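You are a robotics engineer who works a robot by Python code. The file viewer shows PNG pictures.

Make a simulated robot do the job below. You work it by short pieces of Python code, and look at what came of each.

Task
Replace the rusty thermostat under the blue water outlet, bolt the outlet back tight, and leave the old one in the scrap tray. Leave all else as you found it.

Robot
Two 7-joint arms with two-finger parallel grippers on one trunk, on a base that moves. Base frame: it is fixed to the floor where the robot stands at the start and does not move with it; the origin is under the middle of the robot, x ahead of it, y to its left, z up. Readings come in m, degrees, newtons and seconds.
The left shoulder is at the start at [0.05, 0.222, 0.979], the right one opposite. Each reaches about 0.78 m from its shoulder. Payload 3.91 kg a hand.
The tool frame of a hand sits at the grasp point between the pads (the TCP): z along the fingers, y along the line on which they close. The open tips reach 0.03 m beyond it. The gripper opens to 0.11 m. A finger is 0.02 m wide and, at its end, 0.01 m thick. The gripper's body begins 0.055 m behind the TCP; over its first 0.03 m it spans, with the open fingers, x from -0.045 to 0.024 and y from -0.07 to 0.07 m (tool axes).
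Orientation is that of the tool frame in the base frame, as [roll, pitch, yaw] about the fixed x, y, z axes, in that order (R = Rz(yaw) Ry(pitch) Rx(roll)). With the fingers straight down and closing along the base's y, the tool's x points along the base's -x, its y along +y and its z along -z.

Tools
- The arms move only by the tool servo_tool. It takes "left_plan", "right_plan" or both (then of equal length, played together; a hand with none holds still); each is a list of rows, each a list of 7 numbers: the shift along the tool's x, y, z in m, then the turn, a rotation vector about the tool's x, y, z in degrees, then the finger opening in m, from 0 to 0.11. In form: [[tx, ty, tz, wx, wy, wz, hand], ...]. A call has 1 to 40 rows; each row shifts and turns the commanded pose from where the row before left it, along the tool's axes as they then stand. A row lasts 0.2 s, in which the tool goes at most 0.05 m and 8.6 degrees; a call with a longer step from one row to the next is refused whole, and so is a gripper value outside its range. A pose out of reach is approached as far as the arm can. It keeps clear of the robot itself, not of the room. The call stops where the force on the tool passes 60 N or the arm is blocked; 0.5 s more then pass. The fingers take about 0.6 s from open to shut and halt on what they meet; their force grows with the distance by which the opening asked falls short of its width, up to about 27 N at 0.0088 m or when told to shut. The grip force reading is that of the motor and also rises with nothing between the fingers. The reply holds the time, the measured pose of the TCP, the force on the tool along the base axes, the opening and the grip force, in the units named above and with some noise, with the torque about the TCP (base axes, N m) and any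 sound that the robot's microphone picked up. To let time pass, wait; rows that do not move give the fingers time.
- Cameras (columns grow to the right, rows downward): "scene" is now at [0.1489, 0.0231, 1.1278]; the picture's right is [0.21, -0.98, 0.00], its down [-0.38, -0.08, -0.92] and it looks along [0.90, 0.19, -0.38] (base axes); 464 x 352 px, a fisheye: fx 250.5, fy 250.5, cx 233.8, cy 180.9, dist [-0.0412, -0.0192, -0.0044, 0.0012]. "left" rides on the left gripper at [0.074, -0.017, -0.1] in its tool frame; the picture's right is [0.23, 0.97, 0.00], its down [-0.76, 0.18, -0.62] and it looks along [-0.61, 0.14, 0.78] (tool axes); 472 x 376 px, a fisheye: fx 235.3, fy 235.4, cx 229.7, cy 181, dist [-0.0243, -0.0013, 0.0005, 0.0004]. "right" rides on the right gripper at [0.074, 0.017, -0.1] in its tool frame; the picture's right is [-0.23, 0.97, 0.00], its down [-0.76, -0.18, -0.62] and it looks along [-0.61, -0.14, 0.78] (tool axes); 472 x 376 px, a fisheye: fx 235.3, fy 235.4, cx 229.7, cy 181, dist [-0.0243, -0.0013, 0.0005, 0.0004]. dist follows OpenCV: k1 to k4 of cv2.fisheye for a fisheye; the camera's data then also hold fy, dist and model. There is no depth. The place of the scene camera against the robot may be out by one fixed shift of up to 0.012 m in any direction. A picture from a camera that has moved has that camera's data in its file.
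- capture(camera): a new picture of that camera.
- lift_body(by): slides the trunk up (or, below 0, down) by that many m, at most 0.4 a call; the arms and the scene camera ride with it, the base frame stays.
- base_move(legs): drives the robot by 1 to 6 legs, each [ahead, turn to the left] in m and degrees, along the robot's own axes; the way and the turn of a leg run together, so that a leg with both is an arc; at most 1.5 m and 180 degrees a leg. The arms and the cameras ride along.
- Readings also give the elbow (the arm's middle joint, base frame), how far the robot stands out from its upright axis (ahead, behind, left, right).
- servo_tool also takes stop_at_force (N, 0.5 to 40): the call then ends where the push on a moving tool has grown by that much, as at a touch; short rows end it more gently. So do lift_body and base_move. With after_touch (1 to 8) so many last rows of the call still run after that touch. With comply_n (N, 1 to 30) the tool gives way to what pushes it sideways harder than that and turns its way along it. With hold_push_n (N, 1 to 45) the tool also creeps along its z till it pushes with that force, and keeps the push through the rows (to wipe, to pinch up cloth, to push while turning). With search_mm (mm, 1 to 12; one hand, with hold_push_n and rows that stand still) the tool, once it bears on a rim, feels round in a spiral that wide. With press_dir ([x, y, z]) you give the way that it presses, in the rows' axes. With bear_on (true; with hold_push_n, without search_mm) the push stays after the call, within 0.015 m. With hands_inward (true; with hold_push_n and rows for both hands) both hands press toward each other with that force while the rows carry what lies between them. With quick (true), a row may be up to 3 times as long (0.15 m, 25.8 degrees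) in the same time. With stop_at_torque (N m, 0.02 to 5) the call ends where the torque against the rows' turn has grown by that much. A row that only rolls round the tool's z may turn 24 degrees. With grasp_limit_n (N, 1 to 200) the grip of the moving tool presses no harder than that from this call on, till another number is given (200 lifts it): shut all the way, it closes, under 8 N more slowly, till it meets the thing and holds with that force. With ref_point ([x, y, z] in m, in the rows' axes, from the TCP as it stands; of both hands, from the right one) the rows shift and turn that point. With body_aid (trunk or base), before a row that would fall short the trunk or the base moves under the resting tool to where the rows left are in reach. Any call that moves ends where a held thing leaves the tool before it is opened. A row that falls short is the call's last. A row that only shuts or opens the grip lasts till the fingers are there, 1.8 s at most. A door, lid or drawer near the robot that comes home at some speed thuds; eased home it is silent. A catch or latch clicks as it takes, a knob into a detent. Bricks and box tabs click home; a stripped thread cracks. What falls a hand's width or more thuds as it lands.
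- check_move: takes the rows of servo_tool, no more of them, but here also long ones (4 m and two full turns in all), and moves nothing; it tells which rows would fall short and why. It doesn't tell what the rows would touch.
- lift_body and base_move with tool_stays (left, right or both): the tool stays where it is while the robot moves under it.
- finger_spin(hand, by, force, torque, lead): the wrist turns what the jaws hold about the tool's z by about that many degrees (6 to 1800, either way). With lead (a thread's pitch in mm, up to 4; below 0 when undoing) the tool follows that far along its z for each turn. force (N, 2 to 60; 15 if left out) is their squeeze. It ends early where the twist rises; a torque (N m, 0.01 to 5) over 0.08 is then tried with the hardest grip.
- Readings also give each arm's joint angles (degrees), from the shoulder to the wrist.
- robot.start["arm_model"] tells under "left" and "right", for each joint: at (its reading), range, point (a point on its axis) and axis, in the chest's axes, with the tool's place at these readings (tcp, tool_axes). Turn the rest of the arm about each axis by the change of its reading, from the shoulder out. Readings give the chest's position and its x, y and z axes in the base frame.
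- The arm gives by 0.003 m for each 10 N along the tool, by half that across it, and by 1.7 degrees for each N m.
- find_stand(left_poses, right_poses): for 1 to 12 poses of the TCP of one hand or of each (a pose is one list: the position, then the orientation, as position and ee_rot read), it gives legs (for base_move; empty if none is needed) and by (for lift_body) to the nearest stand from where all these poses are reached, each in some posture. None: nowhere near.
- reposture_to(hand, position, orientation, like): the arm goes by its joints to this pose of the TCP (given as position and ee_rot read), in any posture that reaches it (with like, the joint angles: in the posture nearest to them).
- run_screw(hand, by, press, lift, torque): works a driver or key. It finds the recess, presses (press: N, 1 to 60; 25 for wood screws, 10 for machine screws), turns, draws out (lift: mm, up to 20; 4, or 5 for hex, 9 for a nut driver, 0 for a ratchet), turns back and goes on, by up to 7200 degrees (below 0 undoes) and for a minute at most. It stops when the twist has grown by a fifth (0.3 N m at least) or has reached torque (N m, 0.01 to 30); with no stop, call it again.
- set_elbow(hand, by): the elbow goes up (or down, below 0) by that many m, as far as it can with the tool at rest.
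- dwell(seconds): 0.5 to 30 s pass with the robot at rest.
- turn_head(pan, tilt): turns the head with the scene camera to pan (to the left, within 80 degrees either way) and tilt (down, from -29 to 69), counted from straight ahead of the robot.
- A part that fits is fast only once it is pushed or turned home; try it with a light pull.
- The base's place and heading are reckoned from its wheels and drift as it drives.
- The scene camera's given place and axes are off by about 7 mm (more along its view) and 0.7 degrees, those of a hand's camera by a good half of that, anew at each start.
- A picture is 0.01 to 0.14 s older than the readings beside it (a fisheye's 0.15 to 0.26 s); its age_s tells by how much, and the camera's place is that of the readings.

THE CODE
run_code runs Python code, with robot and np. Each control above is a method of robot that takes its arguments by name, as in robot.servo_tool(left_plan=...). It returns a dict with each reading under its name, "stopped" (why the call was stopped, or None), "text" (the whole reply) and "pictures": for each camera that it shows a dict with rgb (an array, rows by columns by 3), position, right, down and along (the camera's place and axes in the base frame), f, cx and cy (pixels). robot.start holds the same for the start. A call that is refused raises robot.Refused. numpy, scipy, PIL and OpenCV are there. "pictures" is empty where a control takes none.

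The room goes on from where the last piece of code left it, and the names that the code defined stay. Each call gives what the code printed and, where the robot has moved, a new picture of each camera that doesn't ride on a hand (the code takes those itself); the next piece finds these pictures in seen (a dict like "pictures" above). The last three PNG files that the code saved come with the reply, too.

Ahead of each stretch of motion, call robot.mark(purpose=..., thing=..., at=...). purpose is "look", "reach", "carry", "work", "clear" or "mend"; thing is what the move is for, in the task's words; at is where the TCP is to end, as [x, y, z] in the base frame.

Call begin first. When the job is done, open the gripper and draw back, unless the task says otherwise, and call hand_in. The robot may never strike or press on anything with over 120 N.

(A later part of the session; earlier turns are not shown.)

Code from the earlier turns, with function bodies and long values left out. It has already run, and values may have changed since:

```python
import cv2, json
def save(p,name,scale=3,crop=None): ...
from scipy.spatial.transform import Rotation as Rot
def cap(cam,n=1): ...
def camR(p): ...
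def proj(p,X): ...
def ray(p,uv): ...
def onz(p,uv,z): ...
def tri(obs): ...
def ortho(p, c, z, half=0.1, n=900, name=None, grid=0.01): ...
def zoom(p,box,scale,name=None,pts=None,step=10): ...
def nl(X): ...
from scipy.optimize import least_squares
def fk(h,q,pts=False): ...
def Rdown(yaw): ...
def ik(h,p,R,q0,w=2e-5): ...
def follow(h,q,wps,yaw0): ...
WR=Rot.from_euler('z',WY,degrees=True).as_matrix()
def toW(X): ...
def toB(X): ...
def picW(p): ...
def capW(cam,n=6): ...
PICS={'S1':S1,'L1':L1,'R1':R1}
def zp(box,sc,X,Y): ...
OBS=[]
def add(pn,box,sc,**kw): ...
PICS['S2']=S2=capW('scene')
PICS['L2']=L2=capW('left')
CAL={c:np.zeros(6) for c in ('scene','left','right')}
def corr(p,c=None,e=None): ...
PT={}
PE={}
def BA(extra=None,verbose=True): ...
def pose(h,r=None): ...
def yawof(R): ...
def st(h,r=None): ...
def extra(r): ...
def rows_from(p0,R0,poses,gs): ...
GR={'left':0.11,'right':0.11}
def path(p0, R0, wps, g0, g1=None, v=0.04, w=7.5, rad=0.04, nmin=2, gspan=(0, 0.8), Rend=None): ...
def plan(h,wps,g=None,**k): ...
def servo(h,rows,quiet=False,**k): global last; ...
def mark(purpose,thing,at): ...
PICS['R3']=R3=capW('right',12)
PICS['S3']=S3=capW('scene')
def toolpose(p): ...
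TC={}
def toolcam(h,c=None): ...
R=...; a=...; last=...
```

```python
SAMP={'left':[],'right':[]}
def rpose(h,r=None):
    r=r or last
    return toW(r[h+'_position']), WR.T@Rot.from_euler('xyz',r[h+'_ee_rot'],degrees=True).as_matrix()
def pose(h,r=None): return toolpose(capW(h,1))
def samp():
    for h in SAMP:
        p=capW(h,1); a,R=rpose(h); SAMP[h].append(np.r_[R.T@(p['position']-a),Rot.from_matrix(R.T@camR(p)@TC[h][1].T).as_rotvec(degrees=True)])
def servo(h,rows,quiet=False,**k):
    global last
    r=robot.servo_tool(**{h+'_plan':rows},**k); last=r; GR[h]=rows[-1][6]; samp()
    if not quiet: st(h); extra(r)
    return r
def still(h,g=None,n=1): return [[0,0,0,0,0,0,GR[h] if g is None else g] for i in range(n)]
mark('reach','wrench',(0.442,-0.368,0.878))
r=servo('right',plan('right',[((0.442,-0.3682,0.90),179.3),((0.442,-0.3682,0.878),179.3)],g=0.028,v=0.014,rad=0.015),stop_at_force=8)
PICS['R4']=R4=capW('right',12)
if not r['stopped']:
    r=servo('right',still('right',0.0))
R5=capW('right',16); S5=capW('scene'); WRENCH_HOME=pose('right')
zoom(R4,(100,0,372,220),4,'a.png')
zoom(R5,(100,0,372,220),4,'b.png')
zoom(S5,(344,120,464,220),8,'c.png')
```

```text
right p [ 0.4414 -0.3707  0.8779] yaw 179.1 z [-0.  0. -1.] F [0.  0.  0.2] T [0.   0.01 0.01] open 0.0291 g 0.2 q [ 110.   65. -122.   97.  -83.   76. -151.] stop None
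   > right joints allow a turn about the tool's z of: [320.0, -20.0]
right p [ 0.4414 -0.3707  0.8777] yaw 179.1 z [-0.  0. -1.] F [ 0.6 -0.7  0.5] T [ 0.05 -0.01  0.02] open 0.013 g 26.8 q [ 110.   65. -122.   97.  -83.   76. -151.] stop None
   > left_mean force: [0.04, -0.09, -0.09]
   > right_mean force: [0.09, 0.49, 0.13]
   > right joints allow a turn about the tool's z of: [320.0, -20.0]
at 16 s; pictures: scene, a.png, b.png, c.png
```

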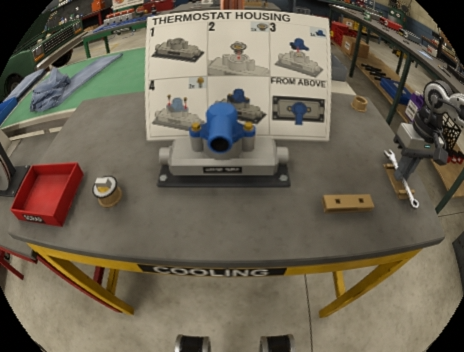

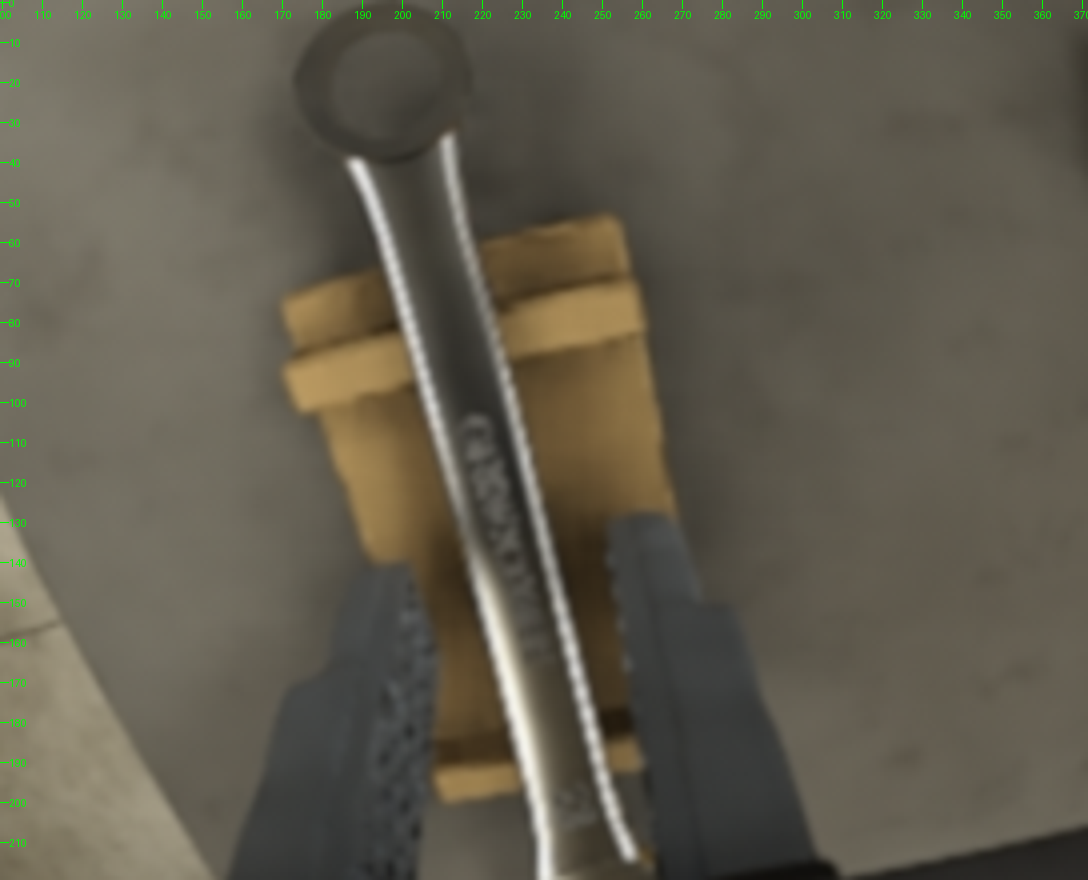

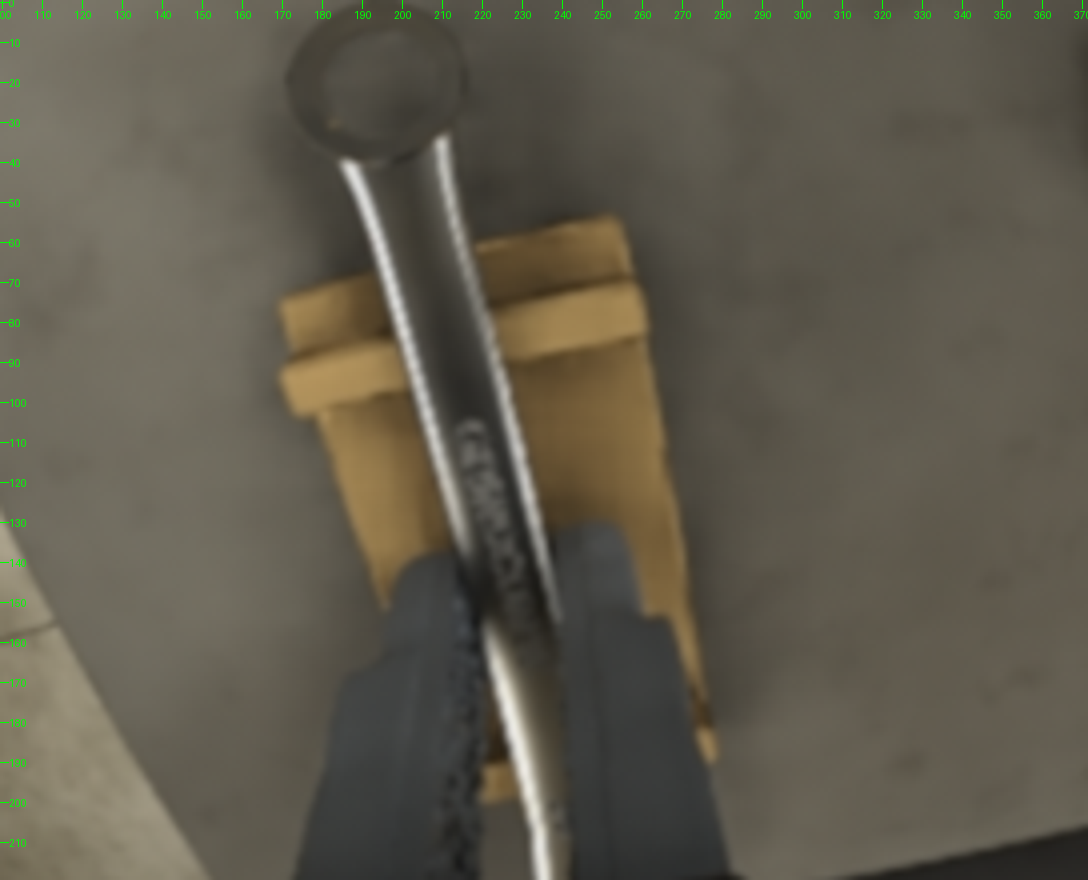

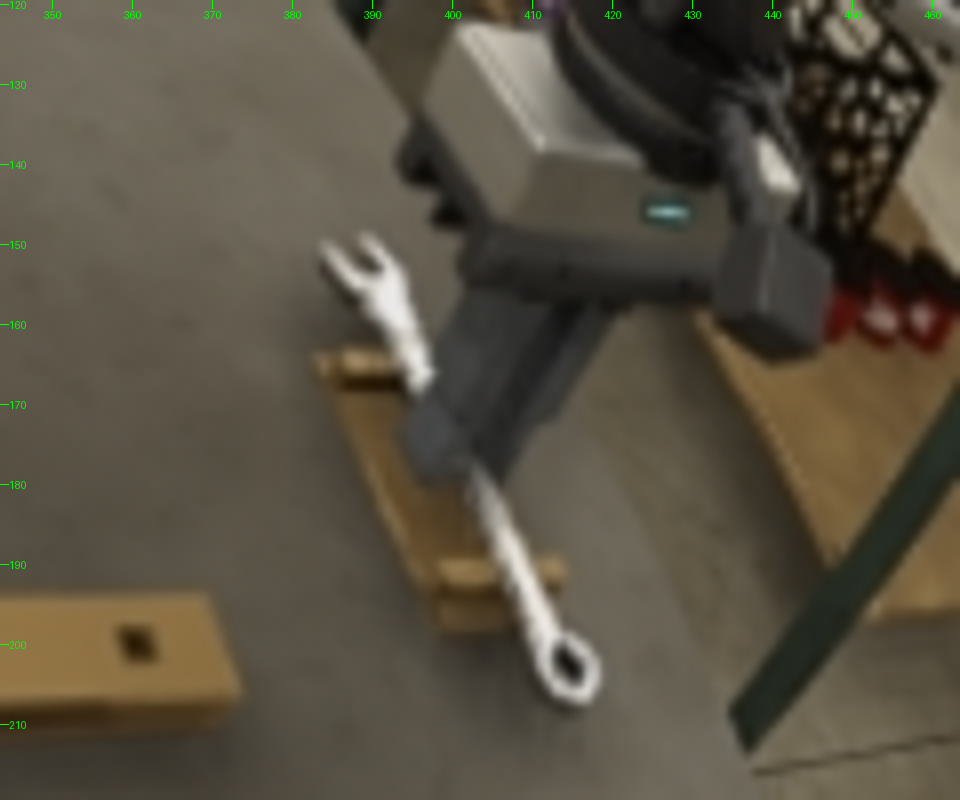

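```python
def capF(cam,n=40):
    ps=[robot.capture(camera=cam)['pictures'][cam] for i in range(n)]
    p=dict(ps[-1]); p['flt']=np.mean([q['rgb'].astype(np.float32) for q in ps],0); p['rgb']=np.clip(p['flt']+.5,0,255).astype(np.uint8); p['cam']=cam
    return picW(p)
def intool(p):
    q=toolcam(p['cam']); q['rgb']=p['rgb']
    if 'flt' in p: q['flt']=p['flt']
    return q
def stretch(p,lo,hi):
    q=dict(p); q['rgb']=np.clip((p.get('flt',p['rgb']).astype(float)-lo)/(hi-lo)*255,0,255).astype(np.uint8); return q
import time
t=time.time(); R5=capF('right',60); print(time.time()-t)
add('R4',(100,0),4,ring=(383,81),wA=(283,300),wB=(620,213),wC=(283,367),wD=(638,279),wE=(302,412),wF=(648,330),wG=(443,802),nL=(355,162),nR=(447,137))
add('R3',(100,0),5,wA=(405,219),wB=(738,146),wC=(405,281),wD=(753,203),wE=(421,325),wF=(762,251),wG=(548,766),nL=(485,81),nR=(574,62))
BA()
print(pose('right')[0],np.array(SAMP['right']))
ortho(stretch(intool(R5),50,95),(0.078,0),0.016,0.02,800,'a.png',grid=0.005)
```

```text
13.829193592071533
scene [-1.6  7.   8.1] [-0.35  0.03  0.22] +- [2.2 1.7 1.5]
left [-0.1  1.8  3. ] [ 0.34  0.31 -0.01] +- [2.2 1.9 1.8]
right [-2.   1.   2.9] [-0.19  0.38 -0.57] +- [2.2 1.9 1.5]
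L1 rms 0.16 [0.  0.4 0. ] [-0.05 -0.01 -0.  ] []
L2 rms 0.12 [-0.  -0.4  0. ] [0.06 0.02 0.  ] []
R1 rms 0.21 [-0.2 -0.  -0.1] [ 0.   -0.01  0.  ] []
R2 rms 0.21 [0.2 0.1 0.1] [-0.01  0.04  0.  ] []
R3 rms 0.09 [-0.7  0.1  0.3] [-0.01 -0.03 -0.03] []
R4 rms 0.07 [ 0.5 -0.1 -0.2] [0.01 0.02 0.01] []
S1 rms 0.21 [-0.  -0.3  0. ] [ 0.02 -0.01 -0.05] []
S2 rms 0.17 [-0.  -0.1  0.1] [ 0.03 -0.    0.03] []
S3 rms 0.24 [ 0.   0.4 -0.1] [-0.06  0.01  0.03] []
bL [0.4805 0.0662 0.9447] [1.9 2.2 1.9]
bR [ 0.4796 -0.0238  0.9453] [1.8 2.2 1.8]
br [0.4009 0.2396 0.8935] [2.  2.3 2.3]
dome [0.4812 0.0213 0.9739] [2.  2.2 2. ]
h1 [ 0.3806 -0.1829  0.8578] [1.7 2.3 1.9]
h2 [ 0.3804 -0.233   0.8575] [1.7 2.2 1.8]
jaw [ 0.5084 -0.3692  0.8608] [1.9 2.3 2.1]
kFL [ 0.395  -0.1574  0.859 ] [1.7 2.3 2. ]
kFR [ 0.3956 -0.2582  0.8576] [1.7 2.2 1.8]
kNL [ 0.3641 -0.1561  0.8594] [1.7 2.2 1.9]
kNR [ 0.3653 -0.2581  0.8573] [1.8 2.3 2. ]
nL [ 0.3725 -0.3745  0.8541] [1.8 2.3 4.1]
nR [ 0.3726 -0.3625  0.852 ] [1.7 2.2 4.7]
pBL [0.5236 0.1313 0.8549] [4.4 2.6 6.3]
pBR [ 0.5219 -0.0907  0.8563] [1.8 2.3 1.9]
pFL [0.4382 0.1327 0.8576] [1.9 2.2 2.1]
pFR [ 0.4382 -0.09    0.8566] [1.8 2.2 1.9]
postL [0.5606 0.1991 0.8506] [2.3 2.3 2.3]
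postR [ 0.562  -0.2189  0.8475] [1.9 2.4 2.2]
ring [ 0.3634 -0.3671  0.8623] [1.7 2.2 2.1]
th [0.4002 0.2394 0.8769] [2.  2.3 2.3]
wA [ 0.39   -0.3933  0.8406] [1.8 2.4 3.7]
wB [ 0.3907 -0.3419  0.8323] [1.8 2.2 4.4]
wC [ 0.3993 -0.3951  0.8452] [1.8 2.4 3.3]
wD [ 0.3998 -0.342   0.8411] [1.8 2.2 3.7]
wE [ 0.4068 -0.3945  0.8458] [1.8 2.4 3.2]
wF [ 0.4074 -0.3422  0.8427] [1.8 2.2 3.5]
wG [ 0.4904 -0.3965  0.8424] [2.5 2.4 3. ]
[ 0.4414 -0.3707  0.8777] [[ 0.0737  0.0175 -0.0999  0.0821 -0.0871  0.0766]
 [ 0.0737  0.0175 -0.0998  0.0843 -0.0948  0.0766]]
at 16 s; pictures: a.png
```

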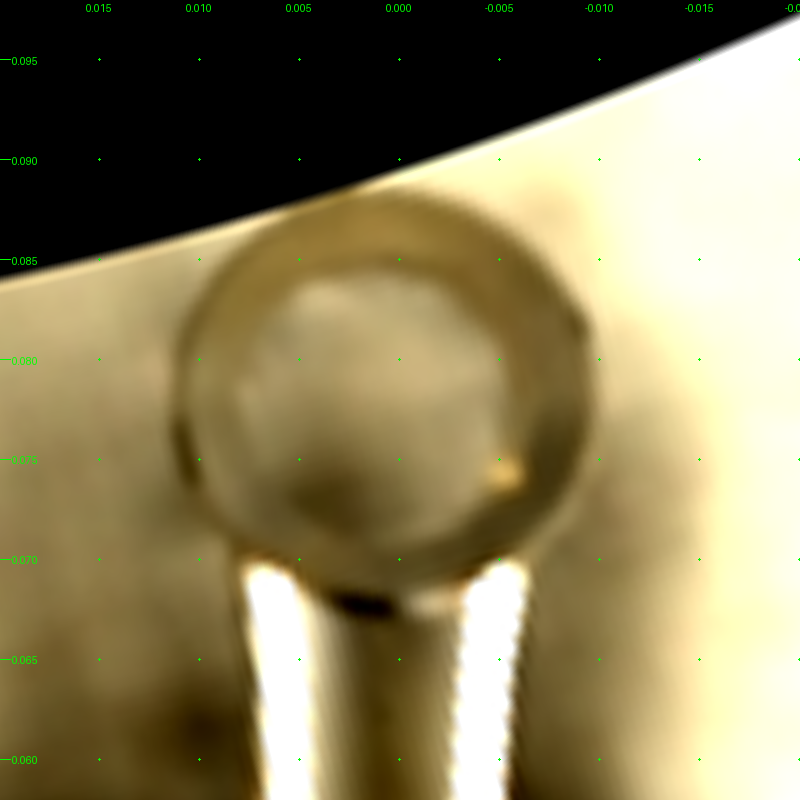

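```python
def nomR(s):
    a=np.radians(13.0)*s; t=np.radians(38.5)
    right=np.array([-np.sin(a),np.cos(a),0]); along=np.array([-np.sin(t)*np.cos(a),-np.sin(t)*np.sin(a),np.cos(t)])
    return np.array([right,np.cross(along,right),along]).T
print(nomR(1)-TC['right'][1])
TC={'right':(np.array([0.0738,0.0175,-0.1003]),nomR(1)),'left':(np.array([0.0738,-0.0172,-0.1003]),nomR(-1))}
def pose(h,r=None):
    a,R=toolpose(capW(h,1)); b,Q=rpose(h)
    return (a+b)/2,Rot.from_matrix(np.array([R,Q])).mean().as_matrix()
def snap(cam,name=None,n=10):
    p=capF(cam,n)
    if cam!='scene':
        a,R=pose(cam); p['position']=a+R@TC[cam][0]; p['right'],p['down'],p['along']=(R@TC[cam][1]).T; p['tool']=(a,R)
    if name: PICS[name]=p
    return p
WRENCH_HOME=pose('right'); print(WRENCH_HOME)
RING=np.array([0.078,-0.001,0.0])
def tcp_for_ring(b,yaw,z):
    p=np.array([b[0],b[1],z])-Rdown(yaw)@RING; return p
tg=tcp_for_ring(PT['bR'],65,0.984)
mark('carry','wrench',tg)
p0=WRENCH_HOME[0]
r=servo('right',plan('right',[((p0[0],p0[1],0.95),None),((0.43,-0.28,1.01),140),(tg+[0,0,0.03],65),(tg,65)],v=0.04,rad=0.04))
R6=snap('right','R6',24); S6=snap('scene','S6'); L6=snap('left')
zoom(R6,(0,0,472,250),3,'a.png',pts=proj(corr(R6),list(PT.values())),step=20)
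zoom(R6,(150,0,250,70),12,'b.png')
zoom(S6,(170,70,350,200),7,'c.png')
```

```text
[[-0.0001  0.      0.    ]
 [-0.      0.0003 -0.0005]
 [ 0.0006 -0.0001 -0.0001]]
(array([ 0.4411, -0.3688,  0.8791]), array([[-0.9999,  0.0158, -0.0009],
       [ 0.0158,  0.9999,  0.0013],
       [ 0.0009,  0.0013, -1.    ]]))
right p [ 0.4309 -0.2919  1.0008] yaw 145.8 z [-0.002 -0.005 -1.   ] F [ 0.   0.3 -0.6] T [-0.03  0.03 -0.01] open 0.0004 g 21.0 q [ 123.   58. -115.  102.  -73.   90. -105.] stop stopped in row 8 (right hand): the held thing left the tool; the commanded pose is now the measured one
   > right joints allow a turn about the tool's z of: [280.0, -60.0]
   > heard: thud
   > stopped in row 8 (right hand): the held thing left the tool; the commanded pose is now the measured one
at 18 s; pictures: scene, a.png, b.png, c.png
```

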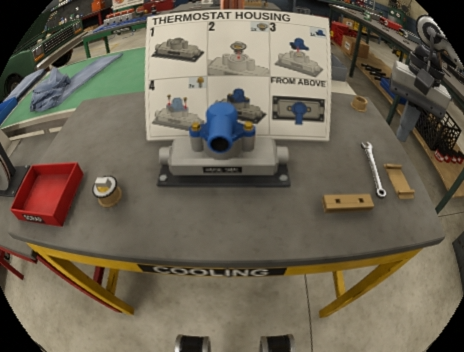

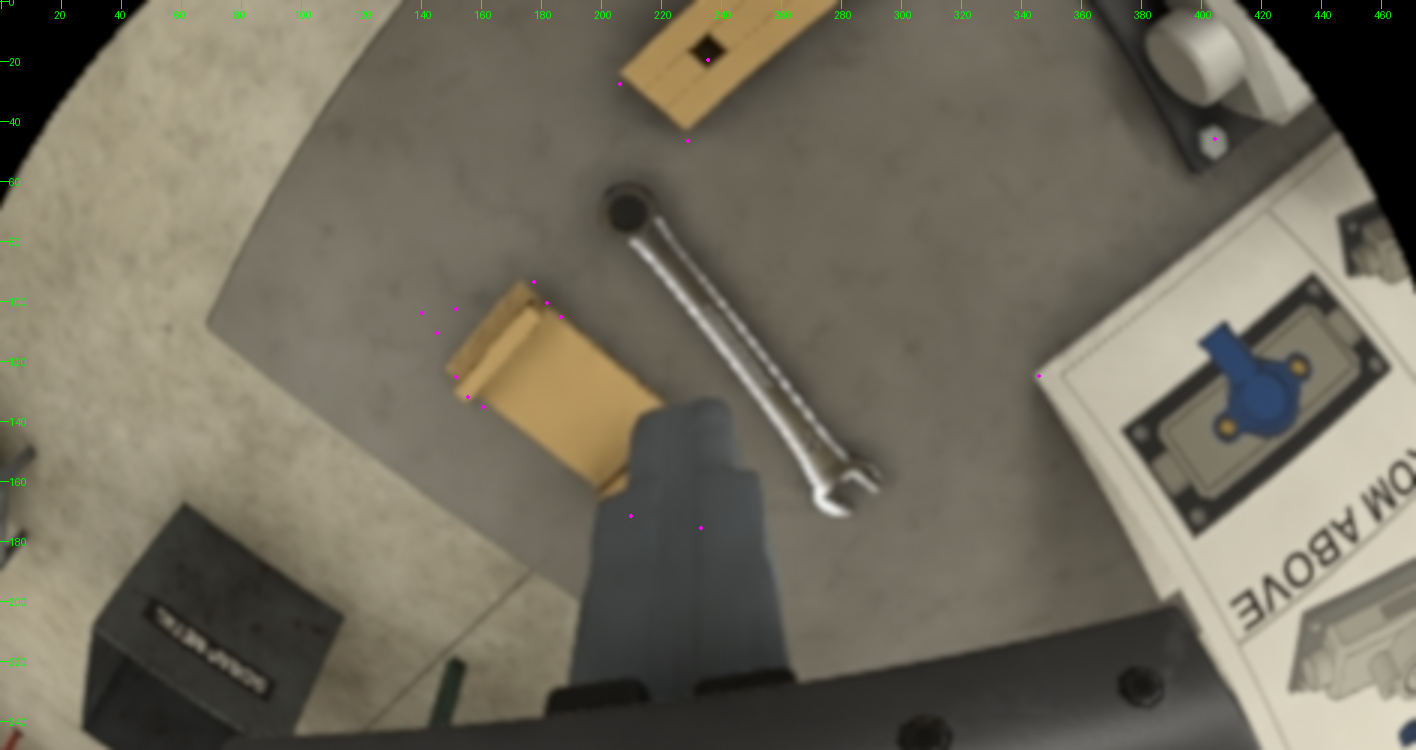

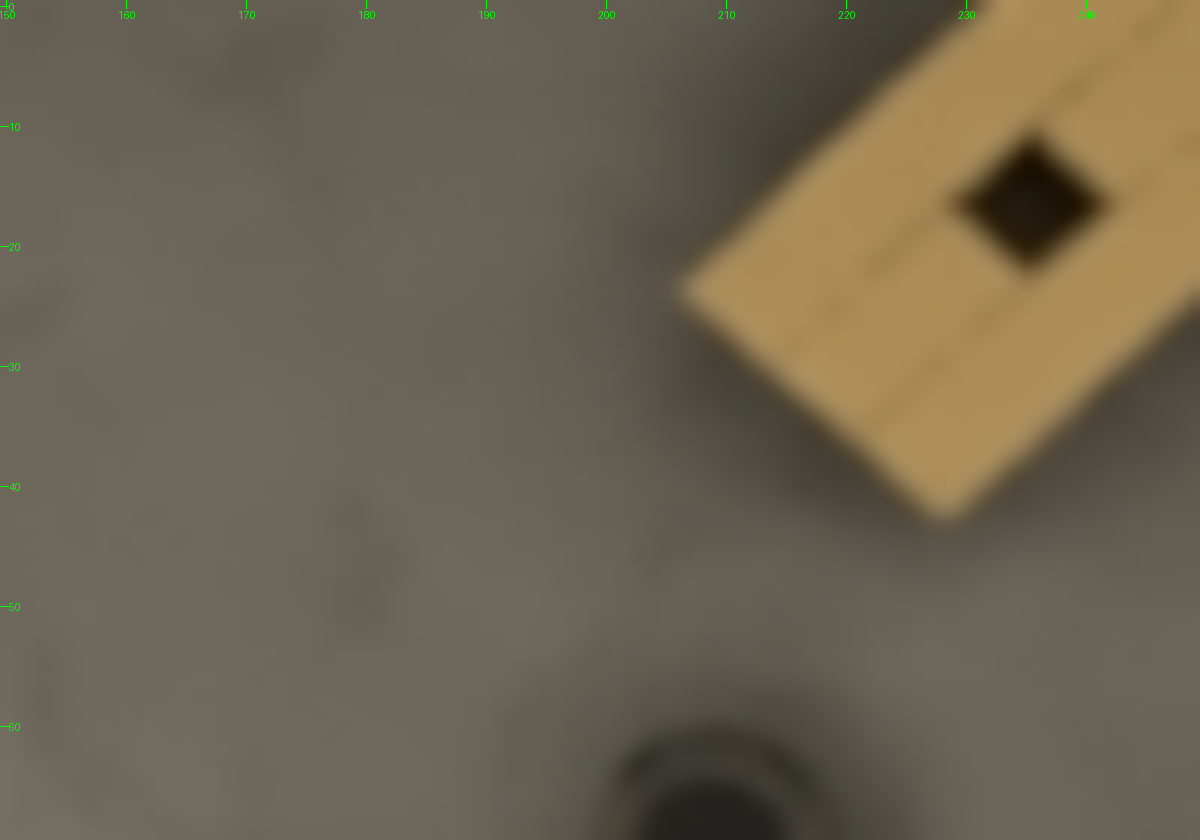

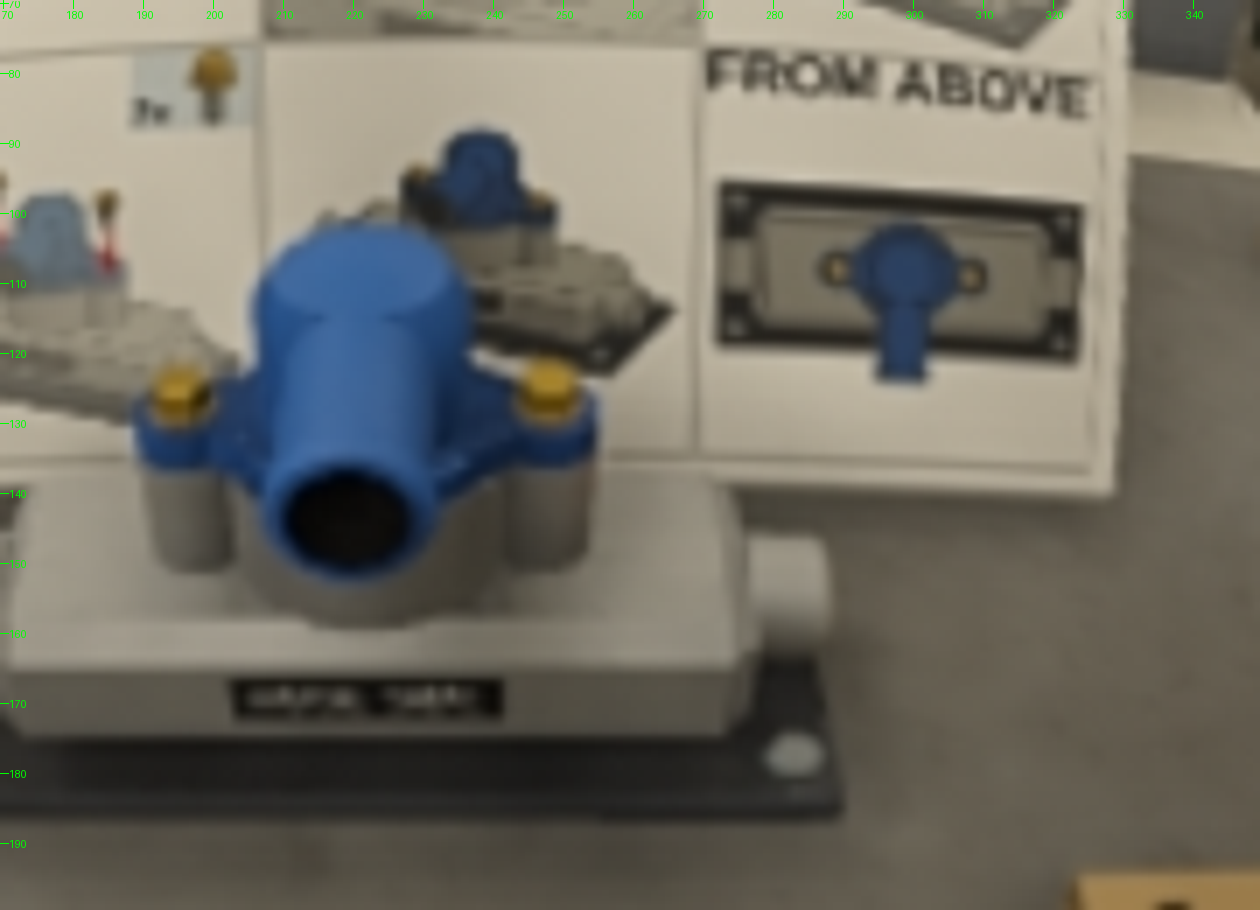

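```python
zoom(R6,(130,0,310,180),7,'a.png')
zoom(R6,(330,0,472,190),7,'b.png')
zoom(S6,(310,100,450,220),9,'c.png')
```

```text
at 18 s; pictures: a.png, b.png, c.png
```

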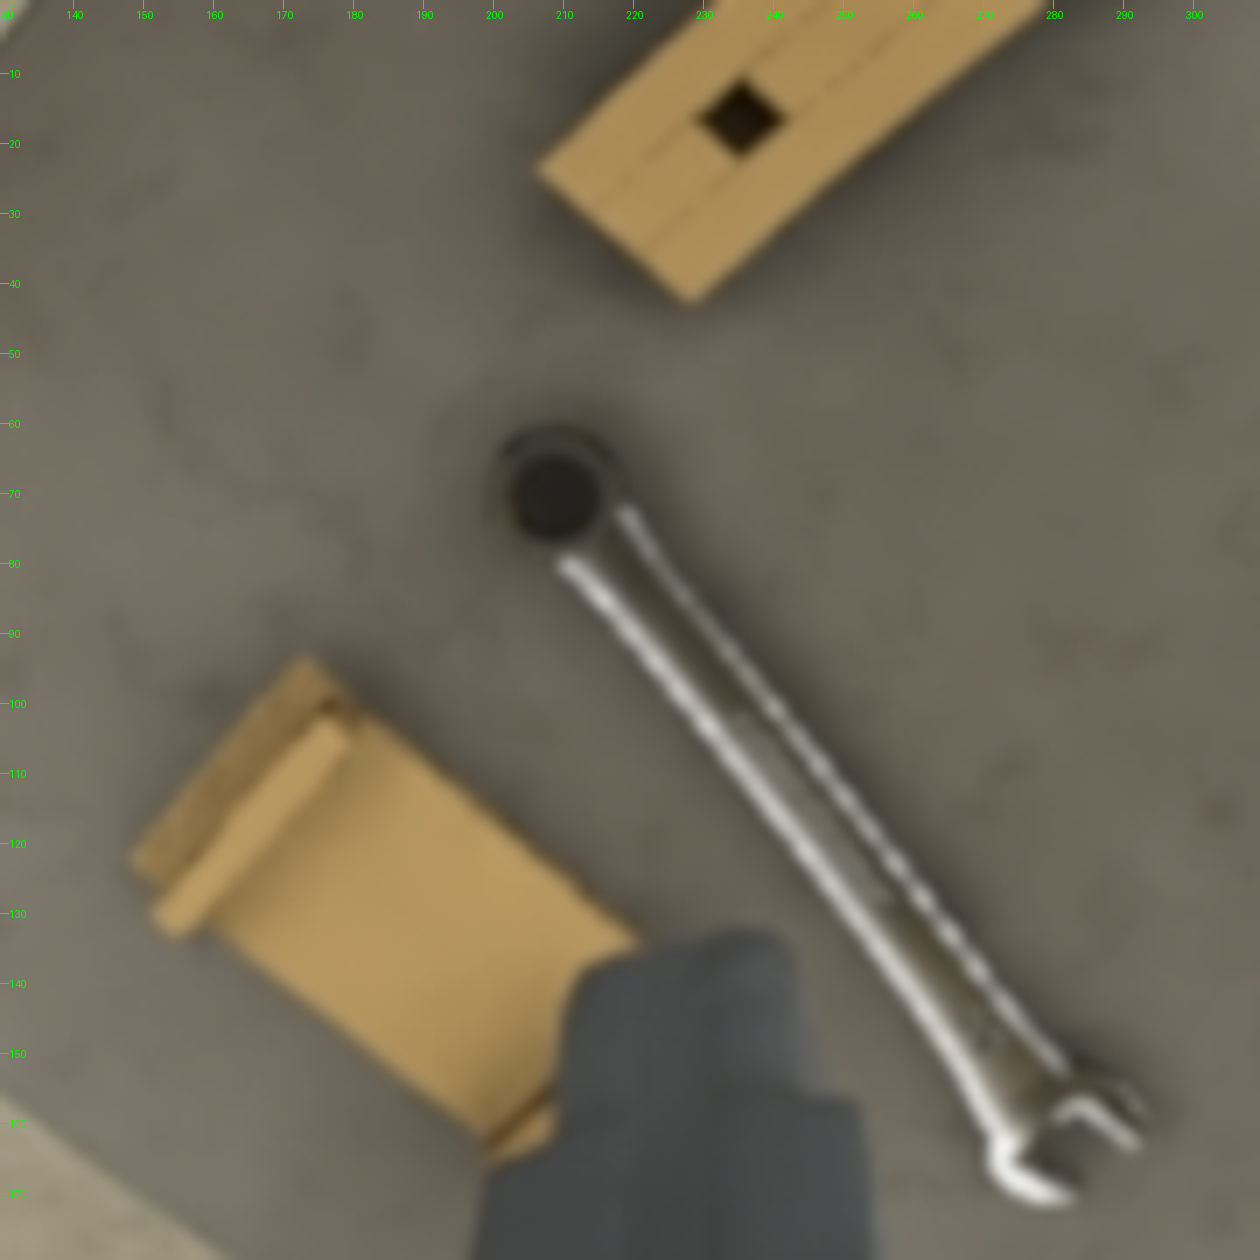

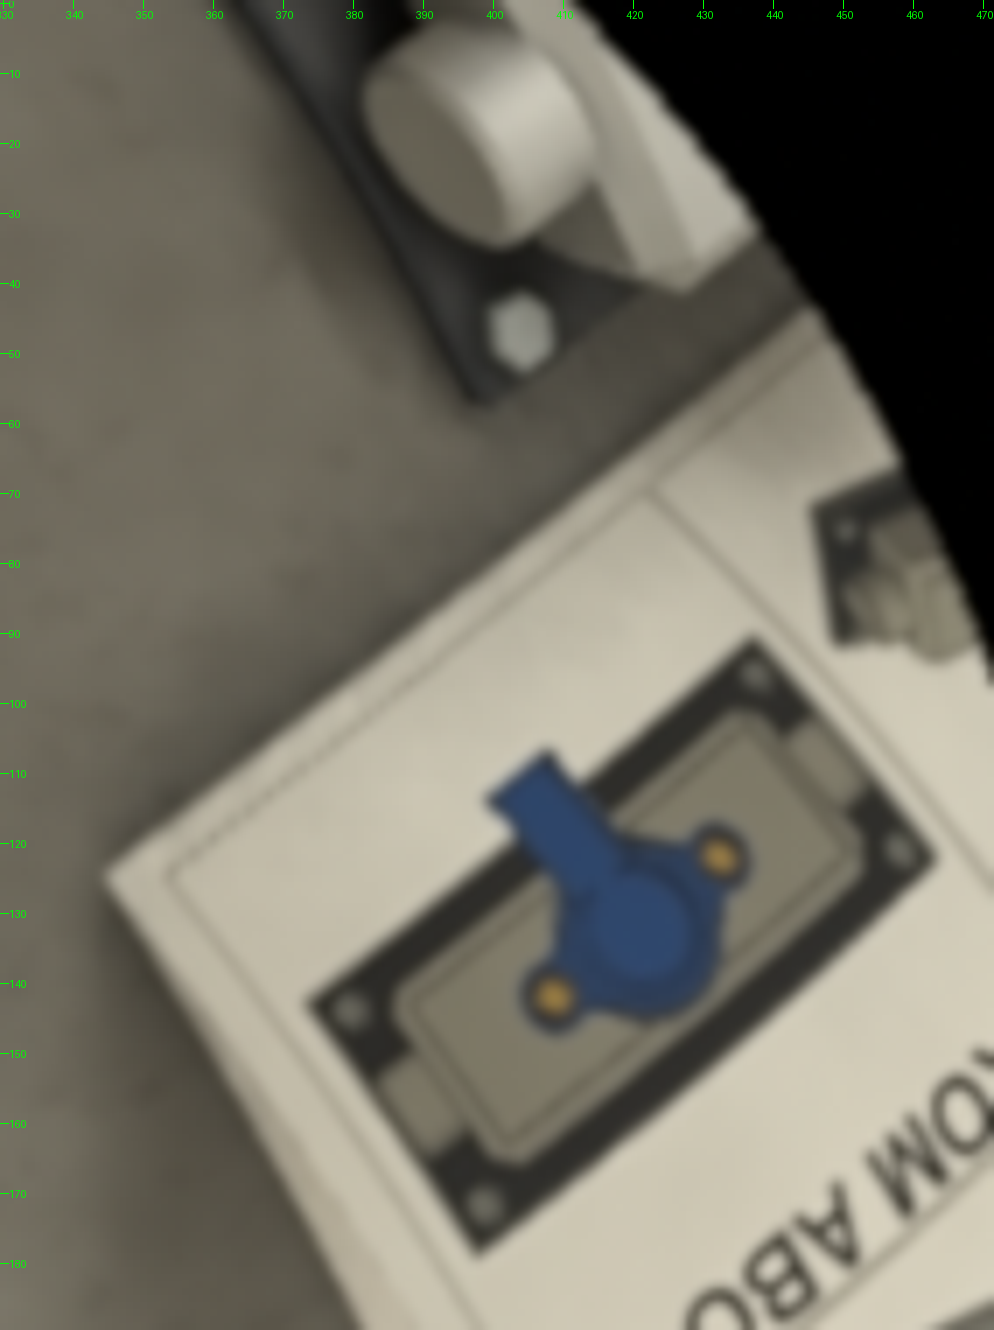

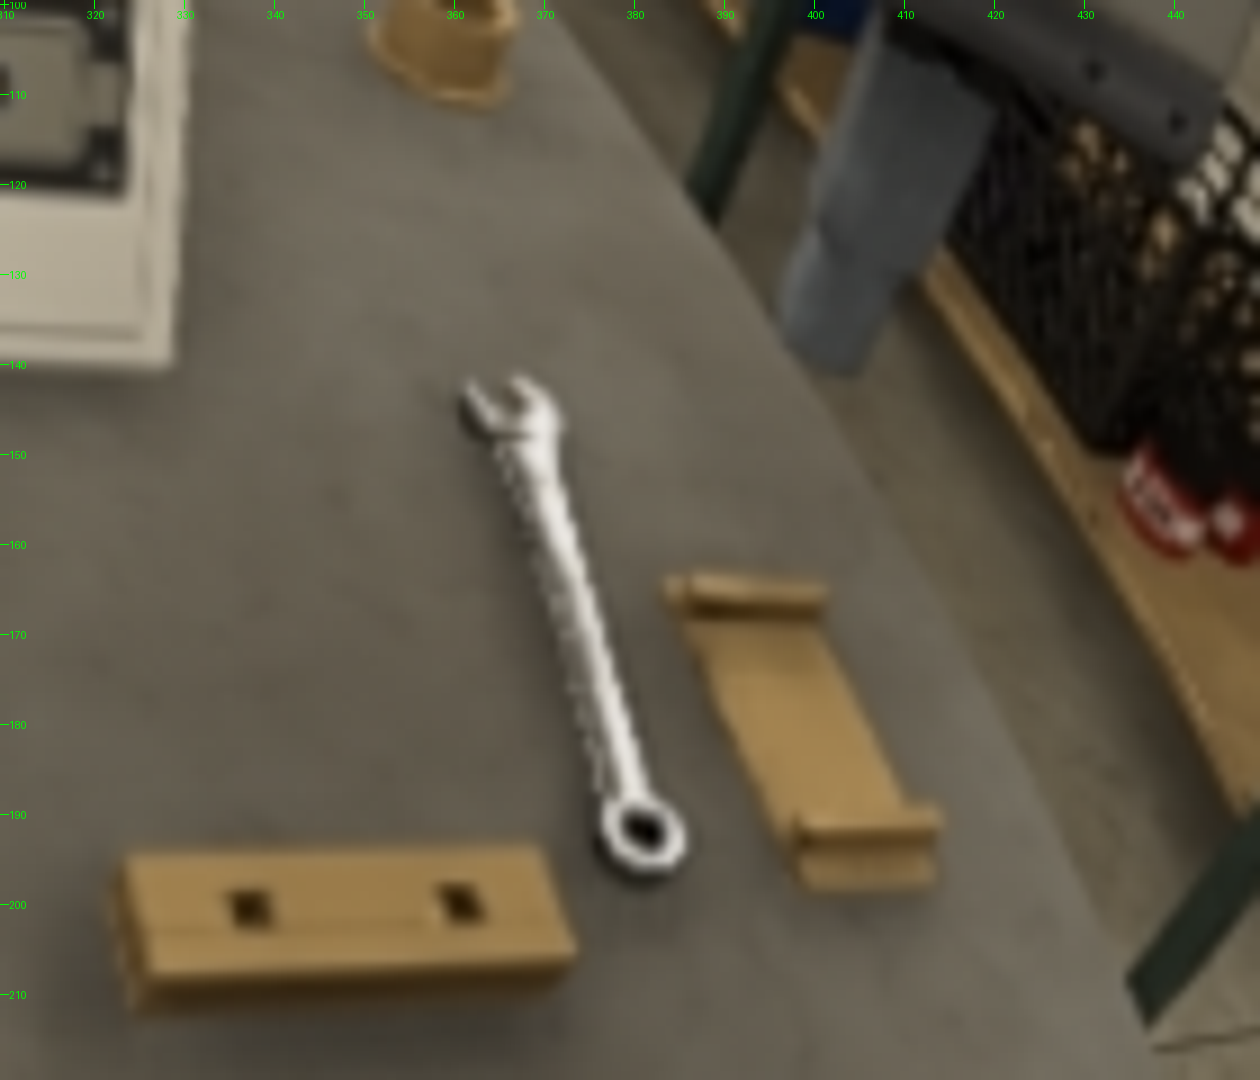

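```python
last=robot.dwell(seconds=0.5)
R7=snap('right','R7',16); S7=snap('scene','S7'); L7=snap('left','L7')
def shift(a,b,box):
    x0,y0,x1,y1=box
    A=cv2.cvtColor(a['rgb'],cv2.COLOR_RGB2GRAY)[y0:y1,x0:x1].astype(np.float32);B=cv2.cvtColor(b['rgb'],cv2.COLOR_RGB2GRAY)[y0:y1,x0:x1].astype(np.float32)
    return cv2.findTransformECC(A,B,np.eye(2,3,dtype=np.float32),cv2.MOTION_TRANSLATION)[1][:,2]
print(shift(R6,R7,(140,0,300,120)),shift(S6,S7,(150,100,380,220)),shift(S2,S7,(150,100,300,220)),shift(S3,S7,(150,100,300,220)),shift(L2,L7,(20,60,260,110)),shift(R4,R5,(245,40,290,110)))
print(R6['position'],R7['position'],R4['position'],R5['position'],L7['position'])
print(np.array(SAMP['right']),np.array(SAMP['left']))
zoom(L7,(0,50,260,170),6,'a.png')
zoom(S7,(260,85,340,145),12,'b.png')
```

```text
[-1.7937  1.9246] [-0.4133  0.0676] [-0.1985 -0.6513] [-0.0075 -0.0987] [-0.0599 -0.0538] [0.5363 0.3588]
[ 0.3799 -0.2354  1.101 ] [ 0.3798 -0.2361  1.1015] [ 0.3677 -0.3503  0.9795] [ 0.3677 -0.3503  0.9793] [0.2575 0.2147 1.3367]
[[ 0.0737  0.0175 -0.0999  0.0821 -0.0871  0.0766]
 [ 0.0737  0.0175 -0.0998  0.0843 -0.0948  0.0766]
 [ 0.0758  0.0183 -0.0994  0.0284 -0.1066 -0.    ]] [[ 0.0722 -0.0175 -0.102   0.0105  0.0082 -0.0041]
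 [ 0.0722 -0.0175 -0.102   0.0149  0.0082 -0.006 ]
 [ 0.0724 -0.0175 -0.1019 -0.1038 -0.0651 -0.0548]]
at 18 s; pictures: scene, a.png, b.png
```

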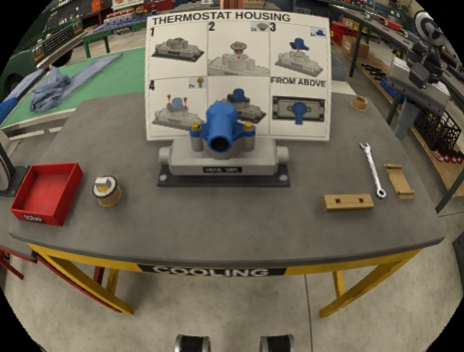

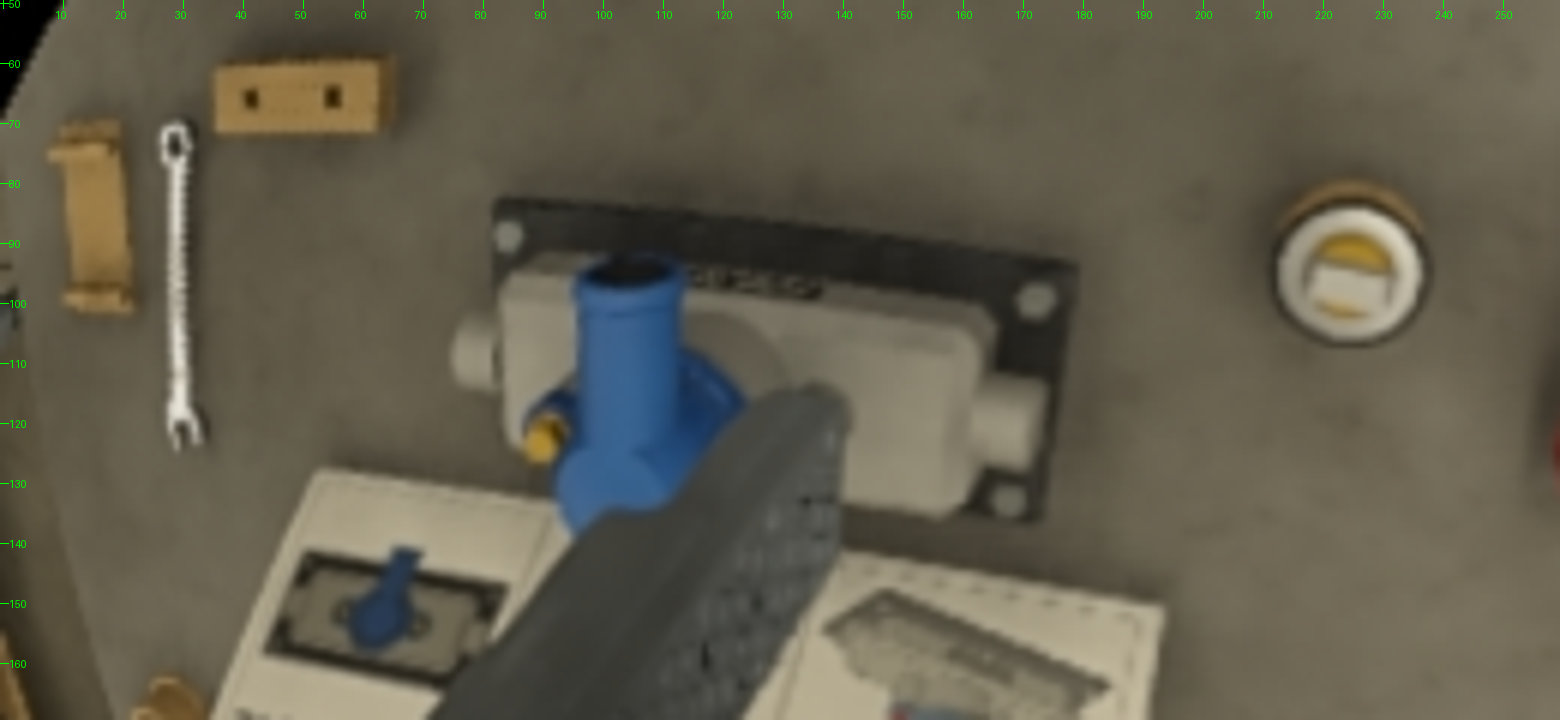

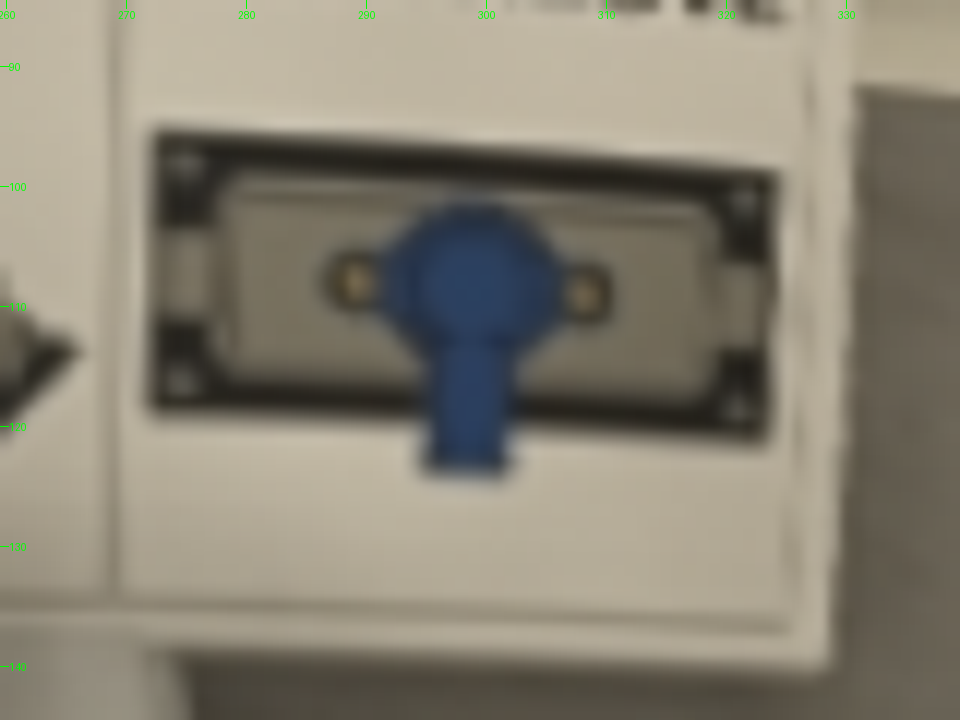

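```python
add('R6',(130,0),7,h2=(741,118),kNR=(533,170),kFR=(691,306),ring2=(556,497),wA=(128,860),wB=(306,653),wC=(148,914),wE=(178,941),wD=(329,714),wF=(355,738),jaw2=(1049,1126))
add('R6',(330,0),7,pBR=(522,332),postR=(102,876),qR=(554,998),qL=(720,857),q1=(352,1011),q2=(485,1206),q3=(756,676),q4=(900,850))
add('S6',(310,100),9,h1=(249,909),h2=(460,903),kNL=(151,977),kNR=(579,956),kFL=(123,853),kFR=(538,845),postR=(173,371),ring2=(644,832),wA=(937,885),wB=(806,886),wC=(943,826),wD=(806,829),jaw2=(513,425))
add('S7',(260,85),12,qL=(355,283),qR=(586,293),q1=(738,406),q2=(745,200),q3=(182,381),q4=(184,162))
add('L7',(0,50),6,ring2=(175,143),jaw2=(184,423))
def track(src,dst,names=None):
    o=[(k,uv) for a,k,uv in OBS if a==src and (names is None or k in names) and not any(b==dst and j==k for b,j,_ in OBS)]
    g=lambda p:cv2.cvtColor(p['rgb'],cv2.COLOR_RGB2GRAY)
    q,s,e=cv2.calcOpticalFlowPyrLK(g(PICS[src]),g(PICS[dst]),np.float32([uv for k,uv in o]),None,winSize=(13,13),maxLevel=1)
    for (k,uv),v,ok in zip(o,q,s):
        if ok: OBS.append((dst,k,v.astype(float)))
track('R6','R7'); track('S6','S7'); track('S2','S7',['pFL','pFR','bL','bR','th','br','postL','dome']); track('L2','L7')
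OBS[:]=[o for o in OBS if o[0] not in ('R6','S6','L2')]
SIG={'R3':2,'R4':1.5,'S2':2,'R1':1.5,'L1':1.5,'S1':1.5,'R2':1.3}
def BA(extra=None,verbose=True):
    names=sorted({k for _,k,_ in OBS if sum(1 for o in OBS if o[1]==k)>1}); pn=sorted({o[0] for o in OBS if o[1] in names}); cams=list(CAL)
    X0=[tri([(corr(PICS[a]),uv) for a,k,uv in OBS if k==n])[0] for n in names]
    x0=np.r_[np.concatenate([CAL[c] for c in cams]),np.zeros(6*len(pn)),np.ravel(X0)]
    grp={a:([names.index(k) for b,k,uv in OBS if b==a and k in names],np.array([uv for b,k,uv in OBS if b==a and k in names])) for a in pn}
    sg=np.array([SIG.get(a,1) for a in pn])[:,None]
    def un(x): return x[:18].reshape(3,6),x[18:18+6*len(pn)].reshape(-1,6),x[18+6*len(pn):].reshape(-1,3)
    def f(x):
        C,E,X=un(x); res=[]
        for i,a in enumerate(pn):
            p=PICS[a]; res.append(((proj(corr(p,C[cams.index(p['cam'])],E[i]),X[grp[a][0]])-grp[a][1])/0.3).ravel())
        res+= [C[0]/np.r_[[.007]*3,[.009]*3],C[1]/np.r_[[.003]*3,[.005]*3],C[2]/np.r_[[.003]*3,[.005]*3],(E/sg/np.r_[[.0006]*3,[.0012]*3]).ravel()]
        if extra: res.append(np.array(extra(dict(zip(names,X)),dict(zip(cams,C)))))
        return np.concatenate(res)
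    s=least_squares(f,x0,loss='soft_l1',f_scale=2,x_scale=0.001); C,E,X=un(s.x)
    sd=un(np.sqrt(np.diag(np.linalg.inv(s.jac.T@s.jac))))
    for i,c in enumerate(cams): CAL[c]=C[i]; print(c,np.round(C[i][:3]*1000,1),np.round(np.degrees(C[i][3:]),2),'+-',np.round(sd[0][i][:3]*1000,1))
    for i,a in enumerate(pn):
        PE[a]=E[i]; p=PICS[a]; e=proj(corr(p,None,E[i]),X[grp[a][0]])-grp[a][1]
        if verbose is True or a in verbose: print(a,'rms %.2f'%np.sqrt((e**2).mean()),np.round(E[i][:3]*1000,1),np.round(np.degrees(E[i][3:]),2),[(names[j],np.round(v,1).tolist()) for j,v in zip(grp[a][0],e) if np.abs(v).max()>0.8])
    for i,n in enumerate(names):
        PT[n]=X[i]
        if verbose is True or n in verbose: print(n,X[i],np.round(sd[2][i]*1000,1))
TIPS=[zp((100,0),5,490,710),zp((100,0),5,786,650),zp((70,50),8,597,828),zp((230,60),8,692,478)]
def ex(X,C):
    q=toolcam('right',C['right']); y=[onz(q,uv,0.027) for uv in TIPS]
    return [(y[0][1]+y[1][1])/0.0006,(y[2][1]+y[3][1])/0.001,(X['bL'][2]-X['bR'][2])/0.0003,(X['pFL'][2]-X['pFR'][2])/0.0003,(X['pBR'][2]-X['pFR'][2])/0.0003,(X['pBL'][2]-X['pFR'][2])/0.0003,(X['h1'][2]-X['h2'][2])/0.0003,(X['wA'][2]-X['wB'][2])/0.0005,(X['wC'][2]-X['wD'][2])/0.0005,(X['wC'][2]-X['wG'][2])/0.0005]
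def cp(n): return corr(PICS[n],None,PE.get(n))
BA(ex)
for uv in TIPS: print(onz(toolcam('right'),uv,0.027))
a,R=R7['tool']; zoom(S7,(380,100,440,150),14,'b.png',pts=proj(cp('S7'),[a+R@np.array([x,y,z]) for x in (-.006,.006) for y in (-.008,.008) for z in (0.027,)]))
ortho(cp('R7'),(0.46,-0.33),PT['ring2'][2]-0.002,0.1,1100,'a.png')
```

```text
scene [-3.3  9.1  6.1] [-0.38  0.07  0.38] +- [1.3 1.9 1.6]
left [2.6 1.9 1.7] [0.33 0.3  0.12] +- [1.7 1.9 1.9]
right [-1.4 -0.   0.8] [-0.09  0.34 -0.35] +- [0.5 1.5 1.7]
L1 rms 0.16 [ 0.3  0.3 -0. ] [ 0.01 -0.04  0.03] []
L7 rms 0.13 [-0.  -0.1  0.1] [ 0.01  0.03 -0.01] []
R1 rms 0.23 [-0.3 -0.4  0.2] [-0.01 -0.   -0.04] []
R2 rms 0.24 [0.2 0.1 0.4] [-0.01  0.02 -0.05] []
R3 rms 0.13 [-1.6 -0.9  0.7] [ 0.03 -0.03 -0.1 ] []
R4 rms 0.27 [-0.2  0.8 -1.6] [-0.   -0.02  0.05] [('wA', [-0.1, -1.0])]
R7 rms 0.26 [0.4 0.  0.1] [0.   0.02 0.03] [('wD', [-0.9, -0.4])]
S1 rms 0.22 [-0.6 -1.5 -0.2] [ 0.05 -0.01 -0.13] []
S2 rms 0.15 [-0.1 -0.   0.1] [ 0.08 -0.02  0.02] []
S3 rms 0.21 [ 0.   0.4 -0.1] [-0.03  0.01  0.01] []
S7 rms 0.23 [0.2 0.2 0.2] [-0.02  0.    0.04] [('wB', [-0.9, 0.2])]
bL [0.4791 0.068  0.9443] [1.6 1.  2. ]
bR [ 0.4782 -0.0224  0.9443] [1.4 0.8 2. ]
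br [0.3998 0.2422 0.8927] [1.8 1.5 2.3]
dome [0.4798 0.0224 0.9731] [1.7 0.9 2.1]
h1 [ 0.3782 -0.1817  0.8568] [1.3 0.7 2.1]
h2 [ 0.3776 -0.2318  0.8567] [1.3 0.7 2.1]
jaw [ 0.5059 -0.369   0.8596] [1.6 0.9 2.3]
jaw2 [ 0.5458 -0.3157  0.8423] [1.8 1.1 2.7]
kFL [ 0.3927 -0.1563  0.858 ] [1.4 0.8 2.2]
kFR [ 0.3928 -0.2572  0.8568] [1.3 0.7 2.1]
kNL [ 0.3616 -0.1548  0.8586] [1.3 0.7 2.2]
kNR [ 0.3623 -0.257   0.8567] [1.3 0.7 2.1]
nL [ 0.3699 -0.3731  0.8614] [1.3 0.9 3.6]
nR [ 0.3701 -0.3615  0.8596] [1.3 0.8 3.9]
pBL [0.5212 0.1338 0.856 ] [1.9 1.2 2.2]
pBR [ 0.5199 -0.0896  0.856 ] [1.5 0.8 2.1]
pFL [0.4372 0.135  0.8562] [1.6 1.1 2.1]
pFR [ 0.436  -0.0886  0.856 ] [1.4 0.8 2.1]
postL [0.56   0.2014 0.8493] [2.1 1.4 2.5]
postR [ 0.5599 -0.2181  0.8465] [1.6 0.8 2.3]
q1 [ 0.5835 -0.196   0.8905] [1.9 0.9 2.5]
q2 [ 0.6041 -0.1963  0.925 ] [2.1 0.9 2.4]
q3 [ 0.5841 -0.0878  0.8905] [1.8 1.  2.3]
q4 [ 0.6043 -0.0878  0.9255] [1.9 1.  2.2]
qL [ 0.5947 -0.12    0.907 ] [1.9 0.9 2.3]
qR [ 0.593  -0.1642  0.9083] [1.9 0.9 2.3]
ring [ 0.3606 -0.367   0.8605] [1.3 0.8 2.2]
ring2 [ 0.3996 -0.2931  0.849 ] [1.3 0.8 2.3]
th [0.3992 0.2421 0.8759] [1.8 1.5 2.4]
wA [ 0.3869 -0.3927  0.8425] [1.4 0.9 2.3]
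wB [ 0.3873 -0.3419  0.8424] [1.3 0.8 2.2]
wC [ 0.3955 -0.3929  0.8529] [1.4 0.9 2.2]
wD [ 0.3957 -0.3422  0.8529] [1.3 0.7 2.2]
wE [ 0.4023 -0.3918  0.8557] [1.4 0.9 2.4]
wF [ 0.4028 -0.3424  0.8538] [1.3 0.7 2.3]
wG [ 0.4809 -0.3938  0.8528] [1.6 0.9 2.2]
[ 0.0097 -0.0184  0.027 ]
[0.0099 0.0185 0.027 ]
[ 0.0103 -0.0559  0.027 ]
[0.0104 0.0557 0.027 ]
at 18 s; pictures: b.png, a.png
```

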